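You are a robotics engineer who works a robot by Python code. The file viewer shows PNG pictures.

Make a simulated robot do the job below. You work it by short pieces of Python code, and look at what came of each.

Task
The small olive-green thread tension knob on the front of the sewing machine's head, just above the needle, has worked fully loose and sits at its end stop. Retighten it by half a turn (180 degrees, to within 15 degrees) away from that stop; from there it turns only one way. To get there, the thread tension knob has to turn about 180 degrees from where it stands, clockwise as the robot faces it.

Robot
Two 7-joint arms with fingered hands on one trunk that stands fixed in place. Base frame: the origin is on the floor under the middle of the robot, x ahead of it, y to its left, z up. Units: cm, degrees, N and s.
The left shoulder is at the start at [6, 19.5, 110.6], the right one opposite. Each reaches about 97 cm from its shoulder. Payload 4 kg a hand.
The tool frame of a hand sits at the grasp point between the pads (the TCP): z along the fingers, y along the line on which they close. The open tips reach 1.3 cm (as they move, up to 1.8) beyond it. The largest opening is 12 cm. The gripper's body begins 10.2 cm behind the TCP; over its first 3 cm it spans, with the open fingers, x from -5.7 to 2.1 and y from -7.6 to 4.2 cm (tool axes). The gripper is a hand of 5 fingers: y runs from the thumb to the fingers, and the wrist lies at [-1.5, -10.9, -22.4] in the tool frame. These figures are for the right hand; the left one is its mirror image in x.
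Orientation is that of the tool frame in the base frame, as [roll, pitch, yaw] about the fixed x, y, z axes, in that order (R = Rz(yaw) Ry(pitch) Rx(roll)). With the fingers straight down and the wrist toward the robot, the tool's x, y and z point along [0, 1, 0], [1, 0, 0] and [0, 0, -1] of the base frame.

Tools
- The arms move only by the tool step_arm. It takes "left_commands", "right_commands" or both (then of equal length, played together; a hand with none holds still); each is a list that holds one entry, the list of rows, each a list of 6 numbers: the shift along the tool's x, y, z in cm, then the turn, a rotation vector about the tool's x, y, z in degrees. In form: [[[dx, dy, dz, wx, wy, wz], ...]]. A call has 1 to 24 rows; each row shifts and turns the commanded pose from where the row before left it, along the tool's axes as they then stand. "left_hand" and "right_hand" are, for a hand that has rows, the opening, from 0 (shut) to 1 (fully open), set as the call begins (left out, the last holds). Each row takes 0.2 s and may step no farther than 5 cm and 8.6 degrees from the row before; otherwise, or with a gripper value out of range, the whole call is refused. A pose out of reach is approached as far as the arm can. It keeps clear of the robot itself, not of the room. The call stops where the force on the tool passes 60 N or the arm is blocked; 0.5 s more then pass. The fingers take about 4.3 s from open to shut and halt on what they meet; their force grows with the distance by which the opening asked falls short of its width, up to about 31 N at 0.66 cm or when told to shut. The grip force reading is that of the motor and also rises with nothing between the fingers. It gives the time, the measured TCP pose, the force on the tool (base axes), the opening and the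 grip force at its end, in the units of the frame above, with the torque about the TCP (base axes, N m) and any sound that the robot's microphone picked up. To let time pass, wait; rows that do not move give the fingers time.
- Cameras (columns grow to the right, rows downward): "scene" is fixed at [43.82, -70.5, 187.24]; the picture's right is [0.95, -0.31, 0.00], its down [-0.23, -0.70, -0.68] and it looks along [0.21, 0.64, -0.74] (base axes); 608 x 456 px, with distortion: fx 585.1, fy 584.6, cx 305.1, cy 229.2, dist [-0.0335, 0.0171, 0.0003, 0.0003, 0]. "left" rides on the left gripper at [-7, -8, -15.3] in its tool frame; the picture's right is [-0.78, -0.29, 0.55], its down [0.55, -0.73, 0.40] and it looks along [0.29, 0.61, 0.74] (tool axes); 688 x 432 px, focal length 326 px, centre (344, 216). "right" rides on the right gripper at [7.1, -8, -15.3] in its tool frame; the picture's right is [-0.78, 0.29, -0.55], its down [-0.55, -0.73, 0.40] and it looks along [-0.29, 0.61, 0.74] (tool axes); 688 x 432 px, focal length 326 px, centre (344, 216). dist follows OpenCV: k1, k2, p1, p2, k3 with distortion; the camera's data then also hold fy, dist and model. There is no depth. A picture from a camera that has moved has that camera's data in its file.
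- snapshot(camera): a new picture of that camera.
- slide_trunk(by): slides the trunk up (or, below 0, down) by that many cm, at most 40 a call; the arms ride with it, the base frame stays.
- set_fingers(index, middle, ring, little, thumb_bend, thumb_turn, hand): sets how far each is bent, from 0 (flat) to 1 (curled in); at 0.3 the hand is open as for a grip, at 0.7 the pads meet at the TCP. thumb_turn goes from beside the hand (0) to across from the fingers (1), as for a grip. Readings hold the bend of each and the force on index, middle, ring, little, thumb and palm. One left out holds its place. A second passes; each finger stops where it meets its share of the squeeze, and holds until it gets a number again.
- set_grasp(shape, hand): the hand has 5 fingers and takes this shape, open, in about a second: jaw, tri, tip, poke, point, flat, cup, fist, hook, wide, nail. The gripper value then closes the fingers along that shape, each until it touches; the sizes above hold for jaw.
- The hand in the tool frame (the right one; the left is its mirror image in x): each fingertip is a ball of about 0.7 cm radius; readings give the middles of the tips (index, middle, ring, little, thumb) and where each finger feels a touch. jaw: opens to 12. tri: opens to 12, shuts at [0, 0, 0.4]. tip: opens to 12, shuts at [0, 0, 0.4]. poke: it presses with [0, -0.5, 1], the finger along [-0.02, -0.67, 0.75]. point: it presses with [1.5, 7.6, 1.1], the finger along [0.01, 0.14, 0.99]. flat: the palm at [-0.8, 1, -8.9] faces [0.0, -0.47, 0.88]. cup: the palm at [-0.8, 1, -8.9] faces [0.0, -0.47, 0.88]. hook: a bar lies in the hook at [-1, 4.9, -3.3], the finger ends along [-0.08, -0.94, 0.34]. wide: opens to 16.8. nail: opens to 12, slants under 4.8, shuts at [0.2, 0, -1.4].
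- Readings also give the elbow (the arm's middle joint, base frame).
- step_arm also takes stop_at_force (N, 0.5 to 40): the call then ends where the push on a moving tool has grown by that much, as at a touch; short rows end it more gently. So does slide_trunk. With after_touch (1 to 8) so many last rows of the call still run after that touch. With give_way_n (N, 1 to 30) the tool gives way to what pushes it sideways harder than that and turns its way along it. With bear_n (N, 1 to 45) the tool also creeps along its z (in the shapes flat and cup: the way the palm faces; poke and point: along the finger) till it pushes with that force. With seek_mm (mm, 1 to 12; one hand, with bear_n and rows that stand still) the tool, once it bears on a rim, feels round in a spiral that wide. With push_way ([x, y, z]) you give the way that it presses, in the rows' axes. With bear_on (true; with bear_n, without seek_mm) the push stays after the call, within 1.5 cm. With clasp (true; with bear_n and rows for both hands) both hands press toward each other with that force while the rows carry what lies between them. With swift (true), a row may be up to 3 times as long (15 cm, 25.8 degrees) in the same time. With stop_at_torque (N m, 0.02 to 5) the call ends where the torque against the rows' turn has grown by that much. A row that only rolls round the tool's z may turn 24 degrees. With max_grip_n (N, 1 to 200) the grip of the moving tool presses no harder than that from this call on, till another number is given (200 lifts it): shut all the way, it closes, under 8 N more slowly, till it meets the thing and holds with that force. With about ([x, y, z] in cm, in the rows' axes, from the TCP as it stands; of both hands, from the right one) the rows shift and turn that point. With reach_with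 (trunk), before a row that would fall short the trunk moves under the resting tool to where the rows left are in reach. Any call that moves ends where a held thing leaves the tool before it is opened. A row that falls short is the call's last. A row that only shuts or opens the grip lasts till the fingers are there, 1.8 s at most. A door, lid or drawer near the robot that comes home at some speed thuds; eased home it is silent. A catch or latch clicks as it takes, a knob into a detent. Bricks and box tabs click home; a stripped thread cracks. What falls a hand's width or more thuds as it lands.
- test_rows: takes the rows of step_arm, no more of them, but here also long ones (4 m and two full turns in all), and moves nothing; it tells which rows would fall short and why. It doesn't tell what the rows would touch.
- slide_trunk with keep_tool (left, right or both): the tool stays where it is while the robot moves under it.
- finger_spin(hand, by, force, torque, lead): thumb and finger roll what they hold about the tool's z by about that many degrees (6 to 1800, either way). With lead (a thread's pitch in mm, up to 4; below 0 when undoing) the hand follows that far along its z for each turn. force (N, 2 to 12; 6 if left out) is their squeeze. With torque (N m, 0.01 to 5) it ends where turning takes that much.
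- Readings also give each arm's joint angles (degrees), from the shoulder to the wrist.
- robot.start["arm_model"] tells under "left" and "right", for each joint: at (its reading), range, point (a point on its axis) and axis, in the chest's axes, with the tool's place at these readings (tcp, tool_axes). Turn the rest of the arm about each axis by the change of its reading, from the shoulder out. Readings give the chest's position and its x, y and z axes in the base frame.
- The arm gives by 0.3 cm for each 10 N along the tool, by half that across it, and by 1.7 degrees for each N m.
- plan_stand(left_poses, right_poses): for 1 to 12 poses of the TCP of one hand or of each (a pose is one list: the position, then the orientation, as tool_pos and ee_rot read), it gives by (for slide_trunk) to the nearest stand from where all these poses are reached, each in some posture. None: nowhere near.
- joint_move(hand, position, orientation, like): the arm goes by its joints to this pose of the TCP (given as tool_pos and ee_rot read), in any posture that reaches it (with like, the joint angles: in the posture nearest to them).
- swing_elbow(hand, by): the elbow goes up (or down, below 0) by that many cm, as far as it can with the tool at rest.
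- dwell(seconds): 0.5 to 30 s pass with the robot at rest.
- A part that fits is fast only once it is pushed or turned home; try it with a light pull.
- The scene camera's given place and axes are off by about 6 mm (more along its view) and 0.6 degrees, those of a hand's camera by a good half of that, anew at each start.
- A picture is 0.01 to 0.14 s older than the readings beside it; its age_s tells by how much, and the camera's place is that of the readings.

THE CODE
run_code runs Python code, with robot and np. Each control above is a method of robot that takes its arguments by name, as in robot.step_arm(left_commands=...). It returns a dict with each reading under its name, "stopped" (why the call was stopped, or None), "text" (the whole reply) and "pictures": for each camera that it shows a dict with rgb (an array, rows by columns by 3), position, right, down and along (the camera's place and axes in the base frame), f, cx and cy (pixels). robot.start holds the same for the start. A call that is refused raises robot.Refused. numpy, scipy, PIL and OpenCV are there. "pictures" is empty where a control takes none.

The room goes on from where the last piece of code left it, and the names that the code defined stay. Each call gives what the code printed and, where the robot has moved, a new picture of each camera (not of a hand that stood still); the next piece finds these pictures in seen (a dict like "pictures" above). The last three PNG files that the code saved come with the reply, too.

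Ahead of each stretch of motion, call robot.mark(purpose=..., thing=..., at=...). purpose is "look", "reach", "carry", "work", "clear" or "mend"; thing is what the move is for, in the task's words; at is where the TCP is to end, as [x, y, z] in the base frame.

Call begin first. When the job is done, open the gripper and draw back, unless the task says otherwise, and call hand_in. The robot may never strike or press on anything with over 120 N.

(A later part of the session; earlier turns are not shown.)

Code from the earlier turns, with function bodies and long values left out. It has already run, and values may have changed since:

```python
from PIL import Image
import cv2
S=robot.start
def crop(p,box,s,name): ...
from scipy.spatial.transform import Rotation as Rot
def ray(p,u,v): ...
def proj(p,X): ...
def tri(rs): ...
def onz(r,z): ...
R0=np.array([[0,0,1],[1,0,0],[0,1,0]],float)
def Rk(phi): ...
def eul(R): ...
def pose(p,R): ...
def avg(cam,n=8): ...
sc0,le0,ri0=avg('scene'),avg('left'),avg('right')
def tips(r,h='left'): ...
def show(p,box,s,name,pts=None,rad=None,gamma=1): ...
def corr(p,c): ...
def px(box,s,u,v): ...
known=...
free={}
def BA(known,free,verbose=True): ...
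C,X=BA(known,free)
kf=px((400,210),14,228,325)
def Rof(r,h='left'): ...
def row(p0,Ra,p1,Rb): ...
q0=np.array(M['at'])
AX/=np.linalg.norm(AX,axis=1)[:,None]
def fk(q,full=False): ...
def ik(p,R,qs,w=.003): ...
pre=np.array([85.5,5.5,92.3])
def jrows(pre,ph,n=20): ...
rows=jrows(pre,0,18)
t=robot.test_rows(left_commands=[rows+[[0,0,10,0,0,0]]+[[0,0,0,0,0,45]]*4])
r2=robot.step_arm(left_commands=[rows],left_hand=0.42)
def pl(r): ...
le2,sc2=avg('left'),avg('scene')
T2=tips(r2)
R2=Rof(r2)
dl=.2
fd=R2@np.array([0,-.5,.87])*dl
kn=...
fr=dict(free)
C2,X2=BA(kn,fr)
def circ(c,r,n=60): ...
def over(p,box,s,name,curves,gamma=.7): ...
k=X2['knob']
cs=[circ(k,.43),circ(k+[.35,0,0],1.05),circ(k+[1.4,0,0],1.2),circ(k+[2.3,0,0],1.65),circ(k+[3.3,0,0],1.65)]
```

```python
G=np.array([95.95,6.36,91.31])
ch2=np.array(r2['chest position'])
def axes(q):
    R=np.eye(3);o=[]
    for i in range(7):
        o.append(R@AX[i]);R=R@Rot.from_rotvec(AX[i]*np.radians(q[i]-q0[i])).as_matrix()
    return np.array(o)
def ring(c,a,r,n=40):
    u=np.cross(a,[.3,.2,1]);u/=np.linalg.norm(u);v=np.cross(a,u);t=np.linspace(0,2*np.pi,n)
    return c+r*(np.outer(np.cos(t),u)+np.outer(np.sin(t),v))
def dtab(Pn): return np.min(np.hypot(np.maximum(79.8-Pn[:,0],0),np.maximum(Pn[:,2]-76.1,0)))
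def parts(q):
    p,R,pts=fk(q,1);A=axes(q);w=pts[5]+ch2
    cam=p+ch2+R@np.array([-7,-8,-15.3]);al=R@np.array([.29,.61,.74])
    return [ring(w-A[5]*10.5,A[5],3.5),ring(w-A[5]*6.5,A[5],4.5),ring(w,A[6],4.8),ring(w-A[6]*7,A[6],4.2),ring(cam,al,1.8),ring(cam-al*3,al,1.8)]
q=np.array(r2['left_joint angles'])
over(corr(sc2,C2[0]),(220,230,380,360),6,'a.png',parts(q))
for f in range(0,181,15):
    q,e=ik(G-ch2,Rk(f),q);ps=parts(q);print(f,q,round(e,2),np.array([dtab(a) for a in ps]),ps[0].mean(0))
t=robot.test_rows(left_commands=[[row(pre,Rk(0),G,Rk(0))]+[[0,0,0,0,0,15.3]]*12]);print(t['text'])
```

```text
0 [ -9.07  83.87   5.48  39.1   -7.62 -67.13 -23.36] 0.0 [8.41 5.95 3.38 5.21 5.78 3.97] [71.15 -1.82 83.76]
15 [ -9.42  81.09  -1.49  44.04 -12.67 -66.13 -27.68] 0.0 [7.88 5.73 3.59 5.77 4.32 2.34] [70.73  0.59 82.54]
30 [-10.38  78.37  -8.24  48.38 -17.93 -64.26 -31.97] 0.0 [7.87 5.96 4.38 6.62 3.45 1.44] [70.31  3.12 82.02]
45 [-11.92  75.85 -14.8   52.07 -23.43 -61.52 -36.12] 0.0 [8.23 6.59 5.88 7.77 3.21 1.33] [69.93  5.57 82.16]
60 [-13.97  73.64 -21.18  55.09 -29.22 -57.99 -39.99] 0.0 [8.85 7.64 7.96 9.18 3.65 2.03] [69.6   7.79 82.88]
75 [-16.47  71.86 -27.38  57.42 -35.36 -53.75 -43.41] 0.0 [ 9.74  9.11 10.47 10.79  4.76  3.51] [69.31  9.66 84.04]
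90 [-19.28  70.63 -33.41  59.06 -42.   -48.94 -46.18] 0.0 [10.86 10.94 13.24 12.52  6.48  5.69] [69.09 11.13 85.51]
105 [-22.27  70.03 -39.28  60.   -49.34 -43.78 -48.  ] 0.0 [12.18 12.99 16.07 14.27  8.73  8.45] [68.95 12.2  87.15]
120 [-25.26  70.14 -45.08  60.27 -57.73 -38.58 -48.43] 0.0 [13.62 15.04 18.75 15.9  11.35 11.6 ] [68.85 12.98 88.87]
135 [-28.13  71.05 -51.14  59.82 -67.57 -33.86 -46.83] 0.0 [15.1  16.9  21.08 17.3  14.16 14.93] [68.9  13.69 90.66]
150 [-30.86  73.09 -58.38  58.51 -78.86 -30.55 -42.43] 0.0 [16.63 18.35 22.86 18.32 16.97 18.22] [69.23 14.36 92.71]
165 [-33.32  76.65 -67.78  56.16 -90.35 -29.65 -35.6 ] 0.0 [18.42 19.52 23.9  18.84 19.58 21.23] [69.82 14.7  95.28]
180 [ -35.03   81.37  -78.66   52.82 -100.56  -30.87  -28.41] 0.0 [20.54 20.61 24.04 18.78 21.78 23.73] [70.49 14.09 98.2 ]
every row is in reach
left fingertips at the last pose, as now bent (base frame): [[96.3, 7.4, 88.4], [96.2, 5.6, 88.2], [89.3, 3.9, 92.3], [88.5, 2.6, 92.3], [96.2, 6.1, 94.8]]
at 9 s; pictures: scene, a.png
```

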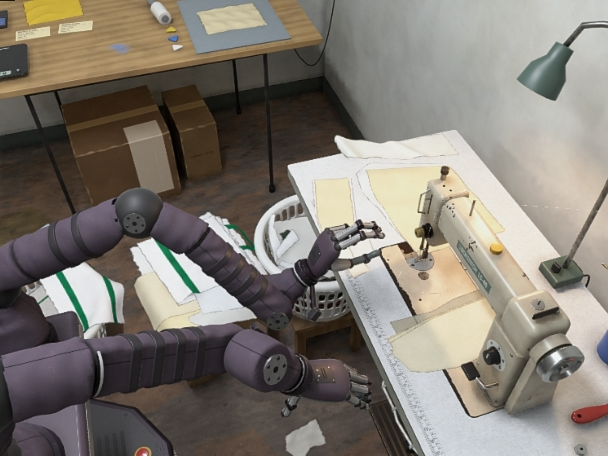

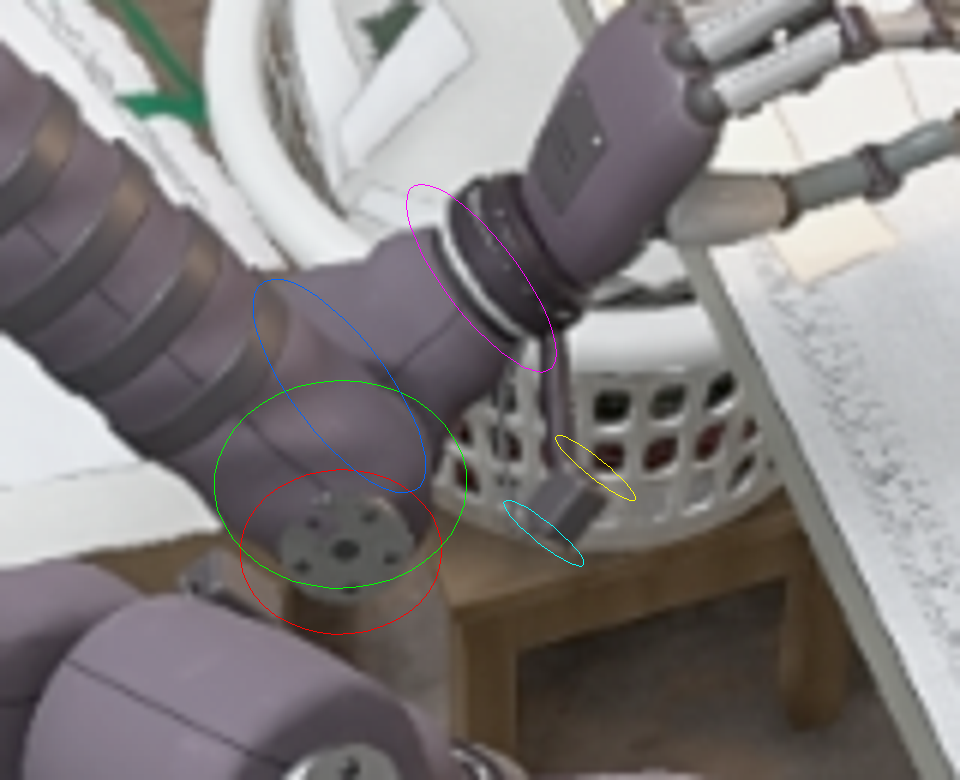

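```python
pa=np.array(r2['left_tool_pos'])
ts=[.1,.26,.44,.6,.73,.83,.9,.95,.98,1]
ps=[pa]+[np.r_[pa[0]+(G[0]-pa[0])*t,pa[1:]+(G[1:]-pa[1:])*min(1,t/.7)] for t in ts]
rows=[row(ps[i],Rk(0),ps[i+1],Rk(0)) for i in range(len(ts))]
robot.mark(purpose='reach',thing='thread tension knob',at=G.tolist())
r3=robot.step_arm(left_commands=[rows],left_hand=0.32,stop_at_force=8)
pl(r3)
le3,sc3=avg('left'),avg('scene')
cs=[circ(k,.43),circ(k+[.3,0,0],1.15),circ(k+[1.4,0,0],1.2)]
over(corr(le3,C2[2]),(310,220,440,360),7,'a.png',cs)
show(corr(sc3,C2[0]),(385,205,445,260),16,'b.png',tips(r3)[[0,1,4]],.7)
```

```text
clock: 13.6
left_tool_pos: [95.95, 6.33, 91.34]
left_ee_rot: [89.9, 0.0, 89.9]
left_force: [-0.4, 0.0, -0.3]
left_moment: [0.02, -0.02, -0.01]
left_opening: 3.82
left_finger_force: 0.1
left_shape: tri
left_bend: [0.57, 0.57, 0.95, 0.96, 0.57, 1.0]
left_finger forces: [0.0, 0.1, 0.0, 0.0, 0.0, 0.0]
left_fingertips: [[-0.95, 2.63, 0.47], [0.79, 2.64, 0.51], [2.45, -0.95, -6.57], [3.68, -1.07, -7.27], [0.02, -2.62, 0.37]]
left_joint angles: [-9.7, 83.3, 4.0, 39.9, -6.4, -67.8, -22.9]
left_elbow: [40.72, 13.87, 95.44]
left joints allow a turn about the tool's z of: [300.0, -300.0]
trunk travel left (down, up): [-35.3, 23.7]
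chest position: [0.24, -0.09, 93.0]
chest axes: [[1.0, 0.0, -0.0027], [0.0, 1.0, 0.0006], [0.0027, -0.0006, 1.0]]
at 14 s; pictures: scene, left, a.png, b.png
```

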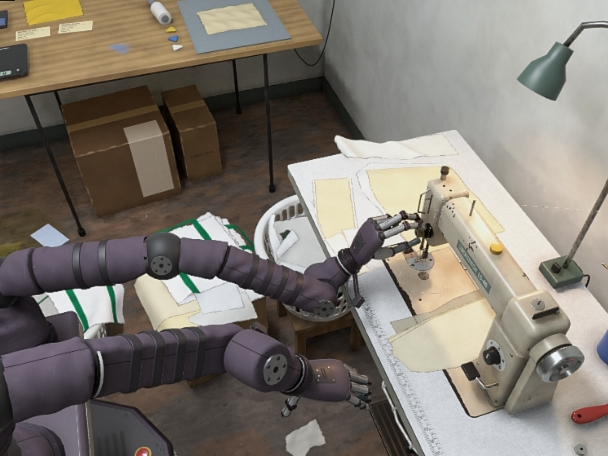

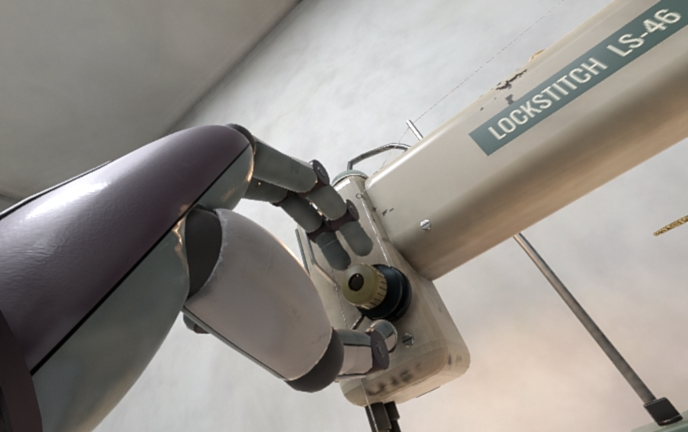

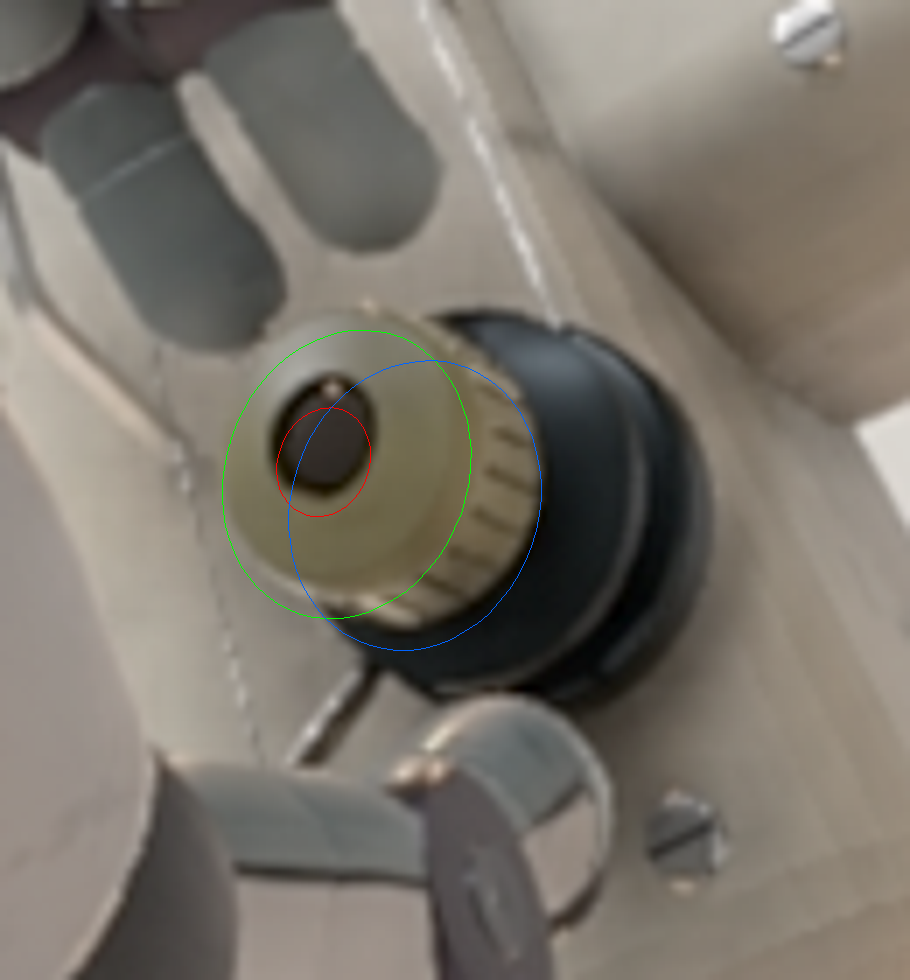

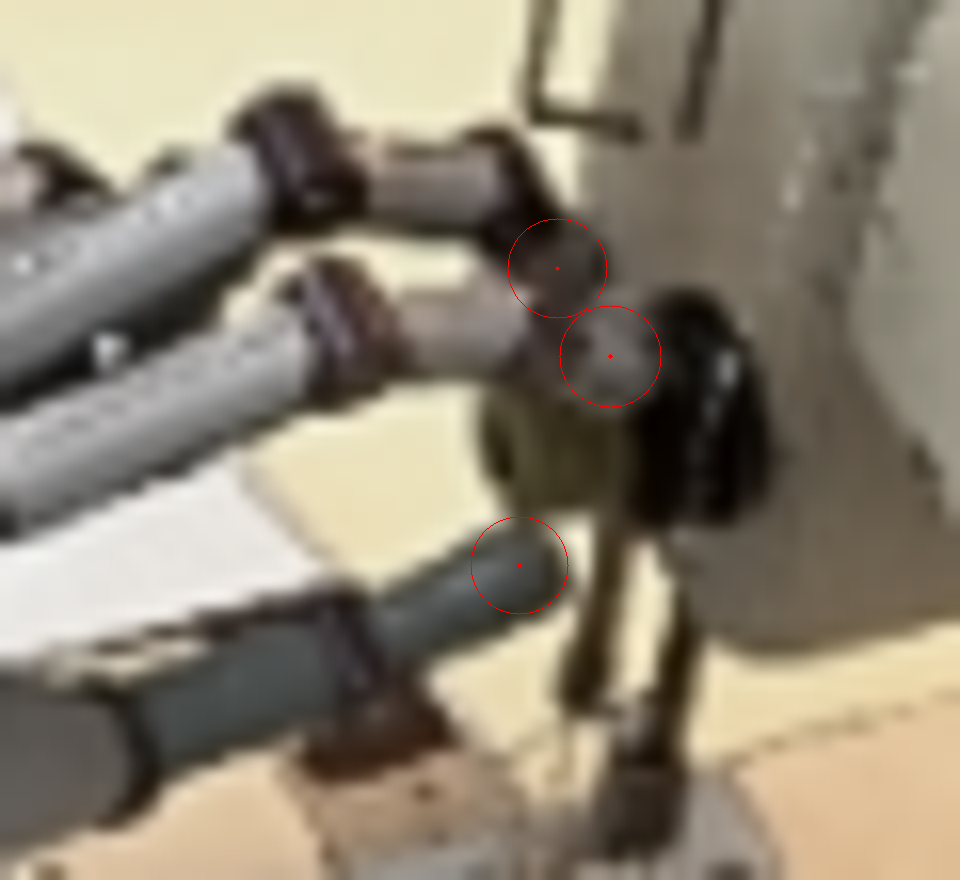

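```python
T3=tips(r3)
fr3=dict(fr)
fr3['knob']=[('s',sc0,kf,.5),('l',le2,px((370,300),10,525,343),1),('l',le3,px((310,220),7,324,434),.5)]
fr3['scr1']=[('l',le2,px((370,300),10,882,744),1),('l',le3,px((310,220),7,686,838),1)]
fr3['scr2']=[('l',le2,px((0,0),2,932,571),1),('l',le3,px((310,220),7,808,32),1)]
fr3['labelTL']=fr['labelTL']+[('l',le3,(468.3,133),1.5)]
fr3['labelBL']=fr['labelBL']+[('l',le3,(488.3,156),1.5)]
kn3=kn+[('l',le3,T3[0]+fd,px((310,220),7,363,178),1.3),('l',le3,T3[1]+fd,px((310,220),7,212,279),1.3)]
C3,X3=BA(kn3,fr3)
print(tri([ray(corr(le3,C3[2]),*px((310,220),7,324,434)),ray(corr(sc3,C3[0]),*kf)]))
print(Rof(r3).T@(X3['knob']-r3['left_tool_pos']))
for rr,ll in((S,le0),(r2,le2),(r3,le3)):print(Rof(rr).T@(ll['position']-rr['left_tool_pos']))
k3=X3['knob']
cs=[circ(k3,.43),circ(k3+[.3,0,0],1.15),circ(k3+[1.4,0,0],1.2),circ(k3+[2.45,0,0],1.6)]
over(corr(le3,C3[2]),(310,220,440,360),7,'a.png',cs)
show(corr(le3,C3[2]),(310,220,440,360),7,'b.png',T3[[0,1,4]],.7,gamma=.7)
```

```text
[[ 0.14 -0.04  0.45  0.75  0.09 -0.06]
 [-0.09  0.11 -0.21  0.42  0.14  0.19]
 [-0.35  0.28  0.27 -0.14  0.31 -0.28]]
[-1.03  1.21 -0.36  0.88 -0.64  0.69  0.16  0.19  0.07 -0.19 -0.37  1.03
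 -0.32 -0.05  0.49 -0.01  0.16  0.18 -0.05  0.23 -0.1  -1.72 -1.39 -0.94
  0.09 -0.15 -0.39 -0.23  0.61 -0.12  1.35  0.01  0.78  0.24 -0.34 -0.37
  0.5  -0.08  0.12  0.35  0.27  0.09 -0.18 -0.01  0.07 -0.05  0.24  0.07
 -0.24  0.07  0.   -0.14  0.77 -0.2   0.3   0.61 -0.4  -0.56  0.43  0.84
 -0.79 -1.07  0.24 -0.28 -0.07  0.3   0.12  0.06 -0.14  0.06  0.11 -0.32
 -0.    0.28  0.11 -0.22 -0.01  0.2  -0.54 -0.42  0.22 -0.66  0.21  1.05
 -0.08  0.26  0.39 -0.54 -0.7   0.85 -0.03  0.36  0.05 -1.34 -0.07  0.47
  0.45 -0.67 -0.32  0.48  0.47 -0.32 -0.35  0.24]
disc [99.12  4.96 76.56] [0.21 0.16 0.23]
hole [93.11 12.28 76.45] [0.18 0.16 0.22]
screw [98.17  8.82 76.45] [0.2  0.16 0.23]
hole2 [95.21 -1.31 76.5 ] [0.19 0.14 0.22]
labelBR [ 99.44 -16.6   96.17] [0.11 0.09 0.09]
labelTR [ 99.29 -16.55  98.4 ] [0.11 0.09 0.09]
screwP [ 97.91 -28.55  93.3 ] [0.2  0.11 0.18]
lever [ 94.07 -24.29  82.95] [0.3  0.16 0.36]
labelTL [99.23 -3.62 98.42] [0.13 0.07 0.1 ]
labelBL [99.32 -3.56 96.12] [0.13 0.07 0.09]
knob [95.53  6.2  91.45] [0.12 0.06 0.07]
scr1 [98.45  5.77 88.37] [0.56 0.18 0.15]
scr2 [98.87  1.86 94.16] [0.46 0.08 0.24]
(array([95.54,  6.22, 91.47]), [0.02, 0.02])
[-0.13  0.11 -0.42]
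[ -7.22  -8.02 -15.39]
[ -6.97  -7.99 -15.21]
[ -7.09  -7.91 -15.34]
at 14 s; pictures: a.png, b.png
```

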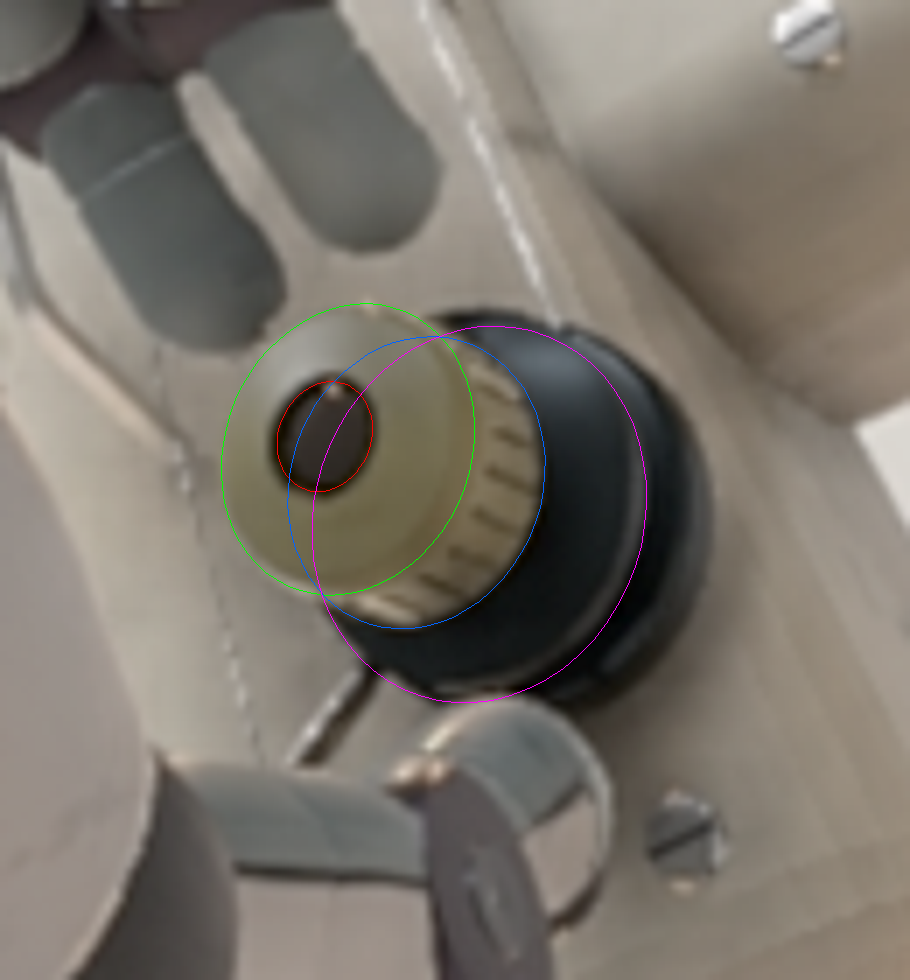

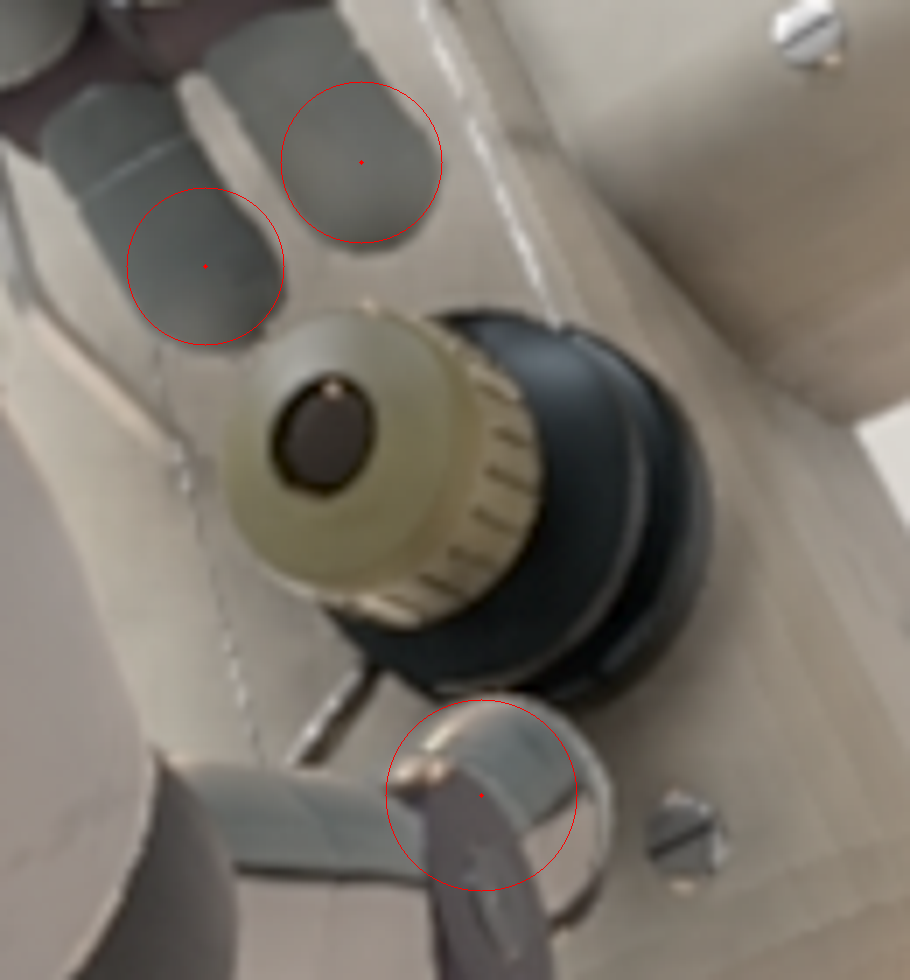

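```python
G=G+[0,-.09,.1]
robot.mark(purpose='reach',thing='thread tension knob',at=G.tolist())
r4=robot.step_arm(left_commands=[[[-.09,.1,0,0,0,0],[0]*6,[0]*6]],left_hand=0,max_grip_n=16)
pl(r4)
le4,sc4=avg('left'),avg('scene')
show(corr(le4,C3[2]),(310,230,430,350),8,'a.png',tips(r4)[[0,1,4]],.7,gamma=.7)
show(corr(sc4,C3[0]),(385,205,445,260),16,'b.png')
```

```text
clock: 14.8
left_tool_pos: [95.87, 6.23, 91.54]
left_ee_rot: [89.9, 0.0, 90.0]
left_force: [0.6, 0.8, 0.9]
left_mean force: [-0.23, 0.17, 0.15]
left_moment: [0.0, -0.02, 0.02]
left_opening: 1.5
left_finger_force: 15.9
left_shape: tri
left_bend: [0.65, 0.65, 0.95, 0.96, 0.65, 1.0]
left_finger forces: [1.4, 2.2, 0.0, 0.0, 2.8, 0.0]
left_fingertips: [[-0.82, 1.34, 0.48], [0.9, 1.5, 0.51], [2.39, -0.93, -6.58], [3.72, -1.09, -7.41], [-0.01, -1.65, 0.47]]
left_touch: [[-0.58, 1.11, 0.4], [0.64, 1.03, 0.48], -, -, [-0.02, -1.13, 0.26]]
left_joint angles: [-9.8, 83.0, 4.0, 40.3, -6.3, -67.9, -23.0]
left_elbow: [40.81, 13.51, 95.43]
left joints allow a turn about the tool's z of: [300.0, -300.0]
trunk travel left (down, up): [-35.3, 23.7]
chest position: [0.23, -0.09, 93.0]
chest axes: [[1.0, 0.0, -0.0025], [0.0, 1.0, 0.0006], [0.0025, -0.0006, 1.0]]
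at 15 s; pictures: scene, left, a.png, b.png
```

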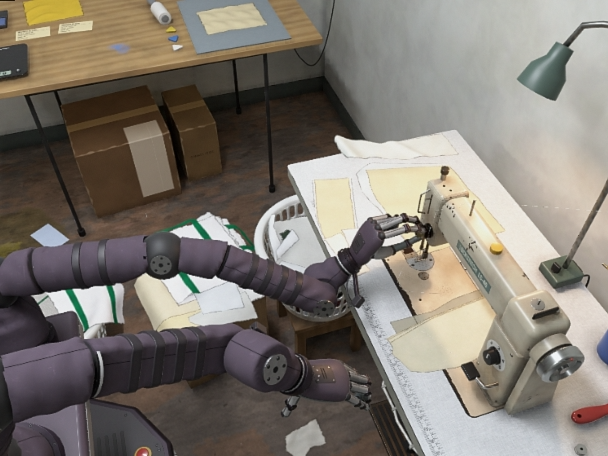

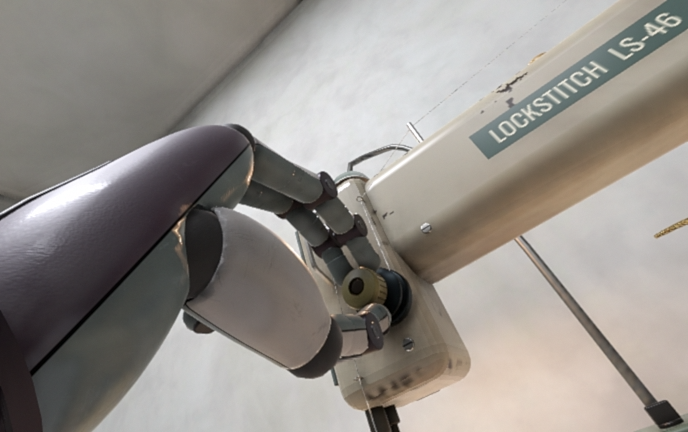

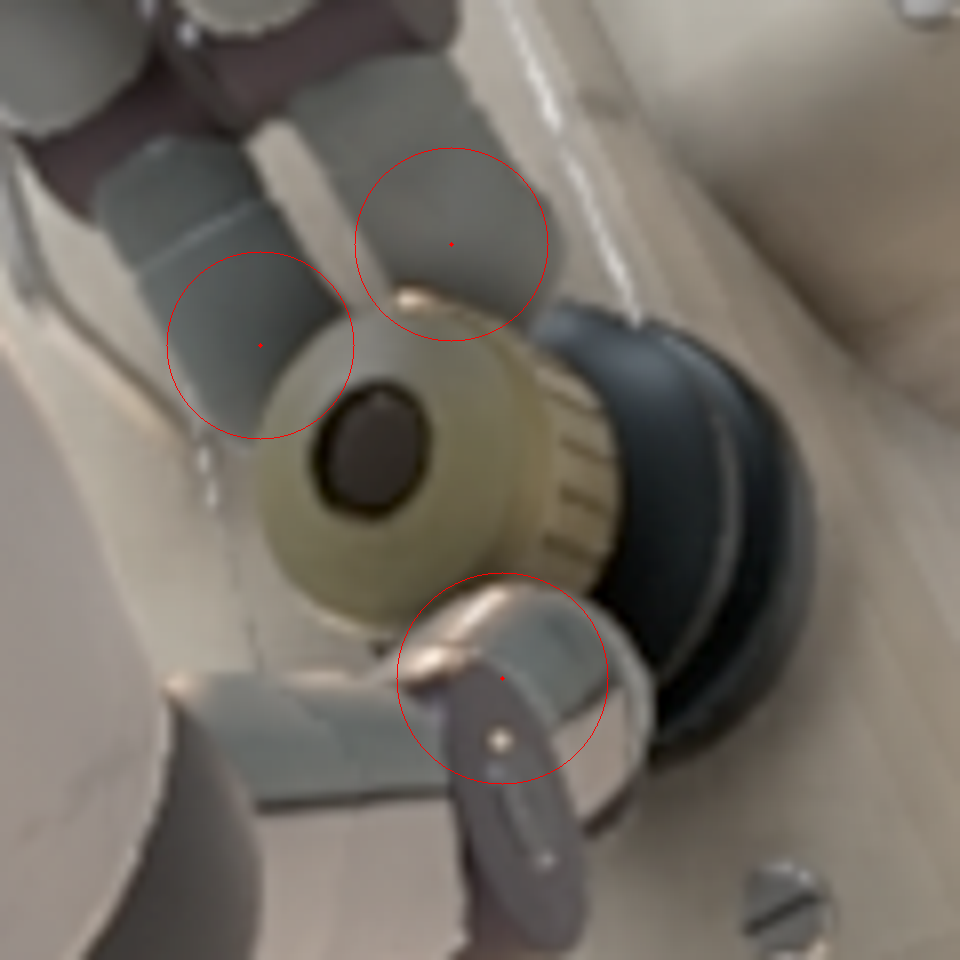

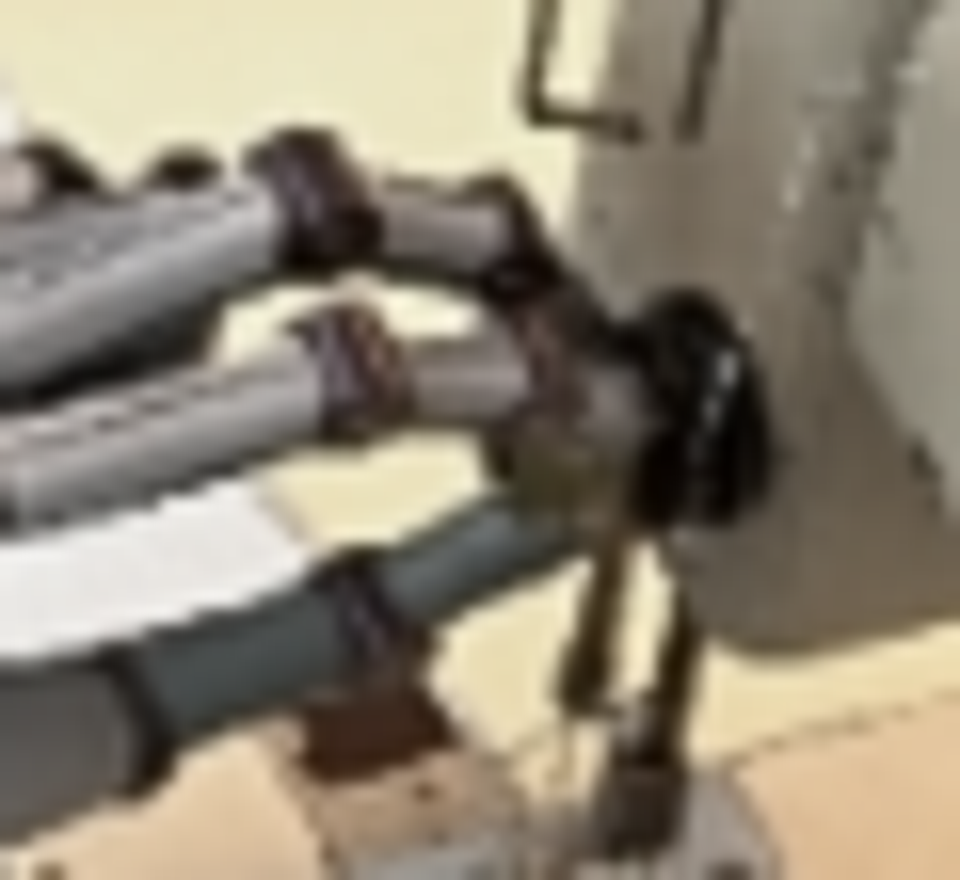

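```python
from scipy.ndimage import map_coordinates,gaussian_filter1d
def centre(p,guess):
    g=p['rgb'].astype(float).mean(2);u,v=[int(round(a)) for a in guess]
    w=cv2.resize(g[v-12:v+13,u-12:u+13],None,fx=8,fy=8,interpolation=cv2.INTER_CUBIC)
    yy,xx=np.mgrid[:200,:200];rr=np.hypot(xx-100,yy-100)
    th=(np.median(w[rr<40])+np.percentile(w[(rr>75)&(rr<95)],15))/2
    m=(w<th).astype(np.uint8);cn=cv2.findContours(m,cv2.RETR_EXTERNAL,cv2.CHAIN_APPROX_NONE)[0]
    e=cv2.fitEllipse(max(cn,key=cv2.contourArea))
    return np.array([u-12+(e[0][0]+.5)/8-.5,v-12+(e[0][1]+.5)/8-.5])
def ribs(p,r,guess=(356,286)):
    q=corr(p,C3[2]);c=centre(p,guess);o,d=ray(q,*c);kc=o+d*(k3[0]-o[0])/d[0]
    R=Rof(r);an=np.arange(130,290,.5);zs=np.linspace(.5,1.5,30)
    g=p['rgb'].astype(float).mean(2);U=[]
    for z in zs:
        Pn=kc+(R@np.stack([1.16*np.cos(np.radians(an)),1.16*np.sin(np.radians(an)),0*an+z])).T
        uv=proj(q,Pn);U.append(map_coordinates(g,[uv[:,1],uv[:,0]],order=3))
    U=np.array(U);pr=U[(zs>.95)&(zs<1.3)].mean(0);hp=gaussian_filter1d(pr,2)/gaussian_filter1d(pr,16)-1
    from scipy.signal import find_peaks
    pk=an[find_peaks(-hp,prominence=.05)[0]]
    print('centre',c,'ribs',pk)
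    return U
def strips(Us,name):
    im=np.vstack([np.vstack([np.clip(U/np.percentile(U,95)*230,0,255),np.zeros((2,U.shape[1]))]) for U in Us]).astype(np.uint8)
    Image.fromarray(im).resize((im.shape[1]*3,im.shape[0]*4),Image.BICUBIC).save(name)
Us=[ribs(le3,r3,(356,281.5)),ribs(le4,r4)];strips(Us,'a.png')
```

```text
centre [355.72 282.38] ribs [159.  180.  197.  214.  231.  247.  263.5 279.5]
centre [355.97 286.12] ribs [160.  181.  198.  215.  231.5 241.5 256.5 276.5]
at 15 s; pictures: a.png
```

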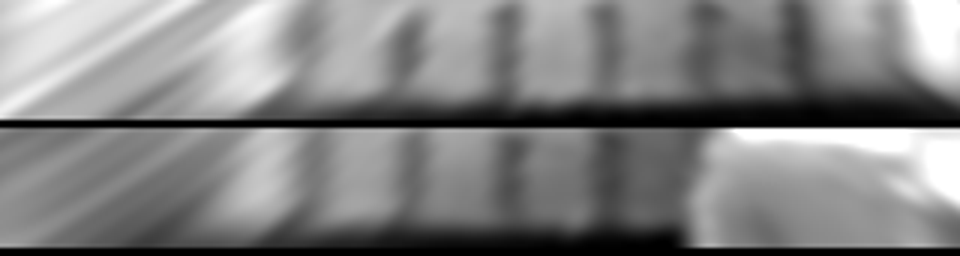

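```python
def phi(r):
    M_=R0.T@Rof(r);return np.degrees(np.arctan2(M_[1,0],M_[0,0]))%360
robot.mark(purpose='work',thing='thread tension knob',at=G.tolist())
r5=robot.step_arm(left_commands=[[[0,0,0,0,0,a] for a in (2,4,5,5,5,4)]],stop_at_torque=.6)
pl(r5);print(phi(r5))
le5=avg('left');Us.append(ribs(le5,r5));strips(Us,'a.png')
show(le5,(310,230,430,350),7,'b.png',gamma=.7)
```

```text
clock: 16.6
left_tool_pos: [95.91, 6.2, 91.46]
left_ee_rot: [89.7, -25.0, 90.2]
left_force: [-1.0, 0.7, 0.7]
left_moment: [-0.03, -0.02, 0.03]
left_opening: 1.42
left_finger_force: 16.1
left_shape: tri
left_bend: [0.66, 0.66, 1.0, 1.0, 0.65, 1.0]
left_finger forces: [7.2, 8.0, 0.0, 0.1, 14.5, 0.1]
left_fingertips: [[-0.89, 1.27, 0.48], [0.94, 1.44, 0.42], [2.4, -0.7, -7.83], [3.77, -0.72, -8.39], [-0.01, -1.45, 0.42]]
left_touch: [[-0.58, 1.02, 0.4], [0.57, 0.98, 0.42], -, -, [-0.09, -1.0, 0.34]]
left_joint angles: [-10.8, 79.0, -7.3, 47.3, -14.9, -65.6, -30.4]
left_elbow: [41.04, 14.43, 97.77]
left joints allow a turn about the tool's z of: [270.0, -80.0]
trunk travel left (down, up): [-35.3, 23.7]
chest position: [0.22, -0.08, 93.0]
chest axes: [[1.0, 0.0001, -0.0025], [-0.0001, 1.0, 0.0004], [0.0025, -0.0004, 1.0]]
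25.000133700510798
centre [355.13 285.02] ribs [138.5 153.5 180.5 197.  214.  231.5 252. ]
at 17 s; pictures: scene, left, a.png, b.png
```

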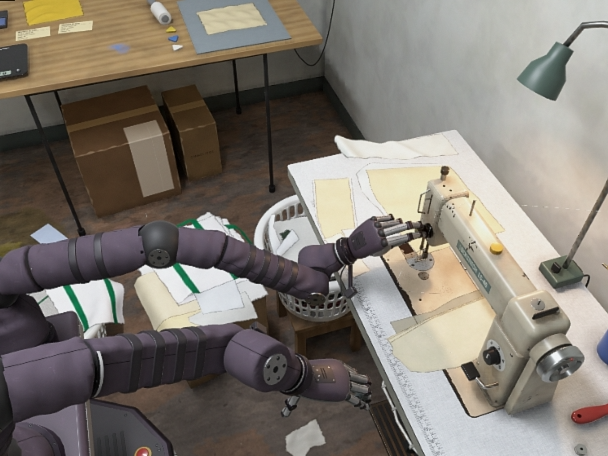

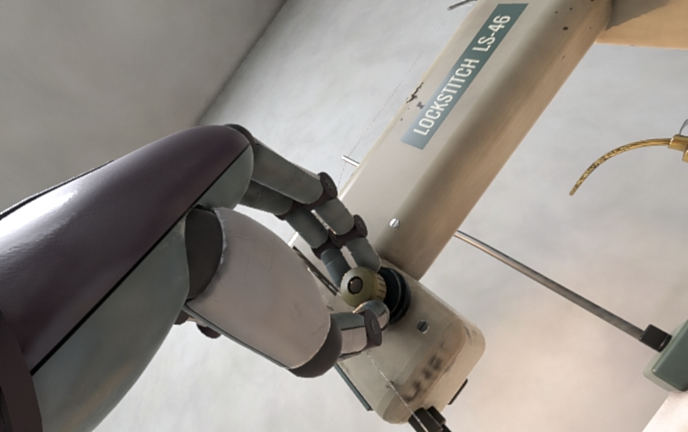

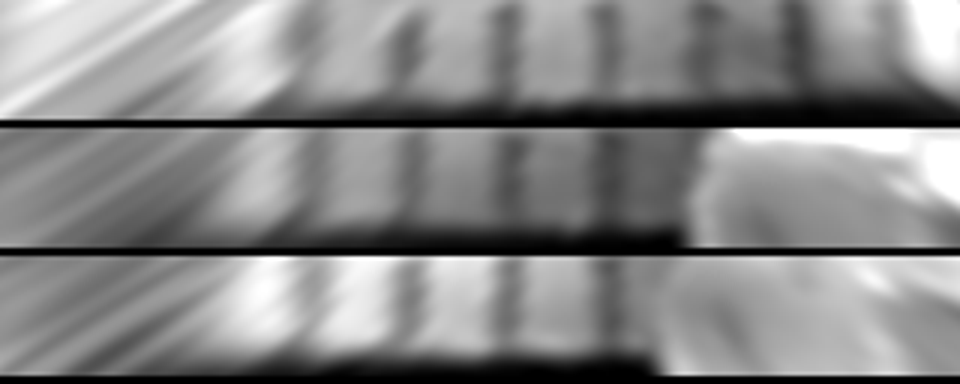

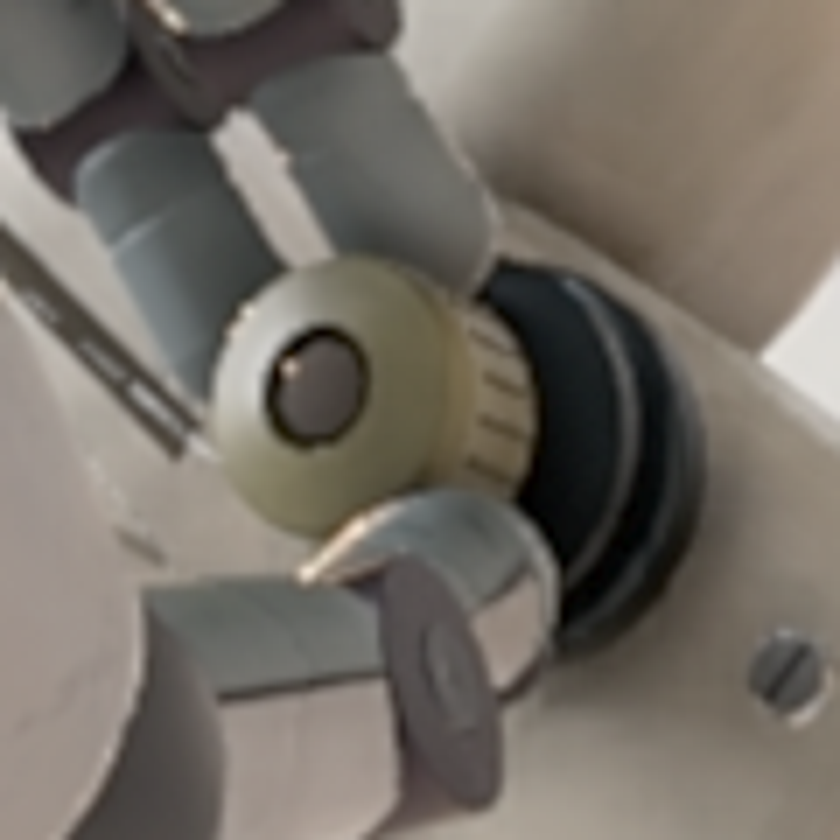

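```python
robot.mark(purpose='work',thing='thread tension knob',at=G.tolist())
r6=robot.step_arm(left_commands=[[[0,0,0,0,0,a] for a in (3,5,5,5,5,6,7,7,7,7,7,7,6,3)]],stop_at_torque=.6)
pl(r6);print(phi(r6))
le6=avg('left');Us.append(ribs(le6,r6));strips(Us,'a.png')
show(le6,(310,230,430,350),7,'b.png',gamma=.7)
print(robot.test_rows(left_commands=[[[0,0,0,0,0,7.6]]*10])['text'])
```

```text
clock: 19.8
left_tool_pos: [95.9, 6.24, 91.46]
left_ee_rot: [-89.8, -75.0, -90.0]
left_force: [0.0, 2.7, -0.5]
left_moment: [-0.03, 0.0, -0.02]
left_opening: 1.33
left_finger_force: 15.5
left_shape: tri
left_bend: [0.66, 0.66, 1.0, 1.0, 0.65, 1.0]
left_finger forces: [7.1, 9.0, 0.0, 0.1, 16.8, 0.1]
left_fingertips: [[-0.89, 1.23, 0.35], [0.91, 1.29, 0.47], [2.37, -0.61, -7.86], [3.88, -0.69, -8.42], [0.15, -1.65, 0.42]]
left_touch: [[-0.62, 0.94, 0.38], [0.66, 0.98, 0.39], -, -, [0.03, -1.12, 0.3]]
left_joint angles: [-23.6, 70.1, -41.3, 60.7, -47.9, -44.4, -47.5]
left_elbow: [38.32, 12.04, 105.45]
left joints allow a turn about the tool's z of: [190.0, -360.0]
trunk travel left (down, up): [-35.3, 23.7]
chest position: [0.15, -0.08, 93.08]
chest axes: [[1.0, 0.0001, -0.0026], [-0.0001, 1.0, 0.0003], [0.0026, -0.0003, 1.0]]
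105.00000000000001
centre [354.   286.78] ribs [148.5 179.5 197.  214.5 231.  251.5 280. ]
every row is in reach
left fingertips at the last pose, as now bent (base frame): [[96.3, 7.2, 90.1], [96.3, 5.4, 90.1], [88.0, 3.9, 91.9], [87.5, 2.5, 91.9], [96.3, 6.1, 93.0]]
at 20 s; pictures: scene, left, a.png, b.png
```

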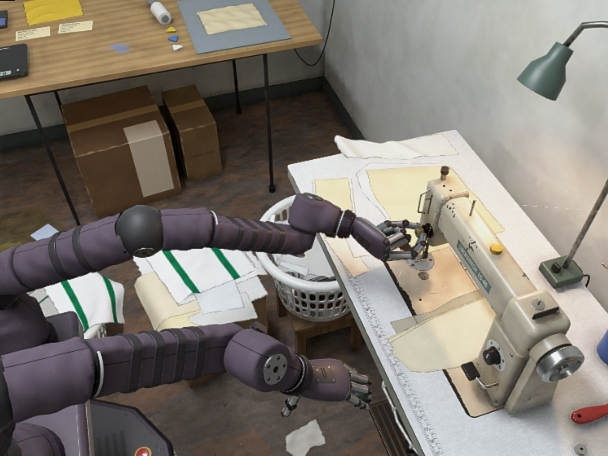

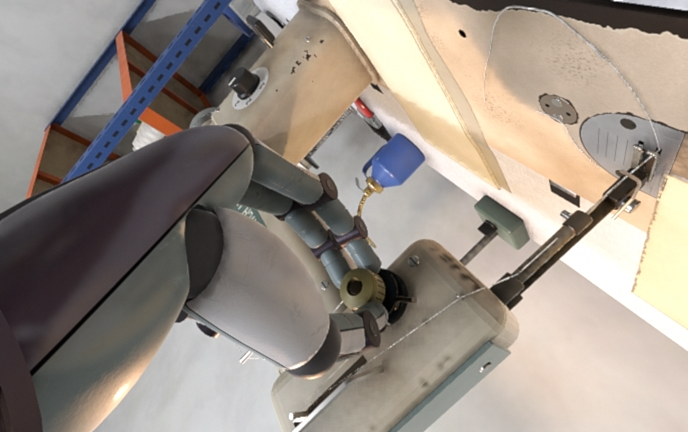

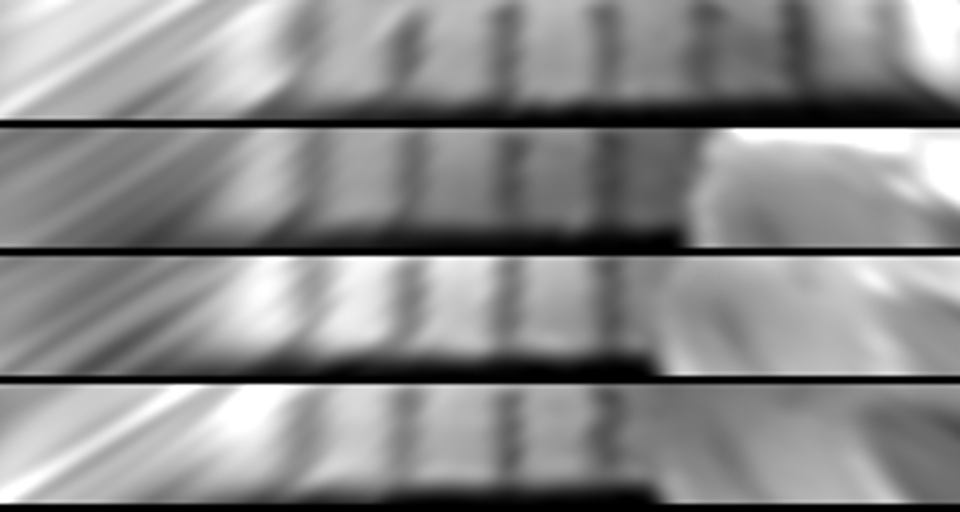

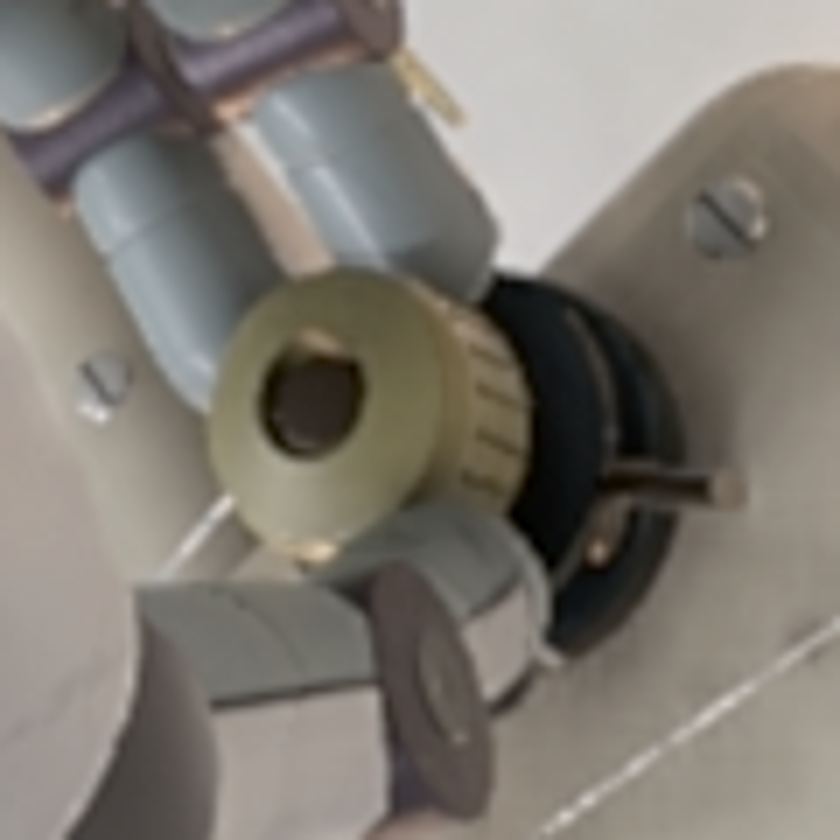

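```python
robot.mark(purpose='work',thing='thread tension knob',at=G.tolist())
r7=robot.step_arm(left_commands=[[[0,0,0,0,0,a] for a in (3,6,7,7,7,7,7,7,7,6,5,4,2)]],stop_at_torque=.6)
pl(r7);print(phi(r7))
le7,sc7=avg('left'),avg('scene');Us.append(ribs(le7,r7,(354,287)));strips(Us,'a.png')
show(le7,(310,230,430,350),7,'b.png',gamma=.7)
show(sc7,(340,160,470,280),7,'c.png')
```

```text
clock: 22.7
left_tool_pos: [95.91, 6.42, 91.51]
left_ee_rot: [-89.8, 0.0, -90.0]
left_force: [-1.6, 1.9, 1.6]
left_moment: [0.03, 0.02, 0.07]
left_opening: 1.28
left_finger_force: 15.9
left_shape: tri
left_bend: [0.66, 0.66, 1.0, 1.0, 0.65, 1.0]
left_finger forces: [8.1, 8.1, 0.0, 0.1, 15.9, 0.0]
left_fingertips: [[-0.88, 1.31, 0.54], [0.9, 1.34, 0.49], [2.37, -0.61, -7.86], [3.88, -0.69, -8.42], [0.06, -1.6, 0.47]]
left_touch: [[-0.62, 0.87, 0.41], [0.6, 0.91, 0.41], -, -, [-0.02, -1.12, 0.3]]
left_joint angles: [-35.3, 79.8, -76.4, 53.4, -103.2, -29.6, -28.3]
left_elbow: [36.43, 4.96, 103.97]
left joints allow a turn about the tool's z of: [120.0, -230.0]
trunk travel left (down, up): [-35.3, 23.7]
chest position: [0.12, -0.11, 93.09]
chest axes: [[1.0, 0.0, -0.0023], [0.0, 1.0, 0.0006], [0.0023, -0.0006, 1.0]]
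180.0
centre [355.17 286.87] ribs [151.  176.5 193.5 210.  228.5 248.  276.5]
at 23 s; pictures: scene, left, a.png, b.png, c.png
```

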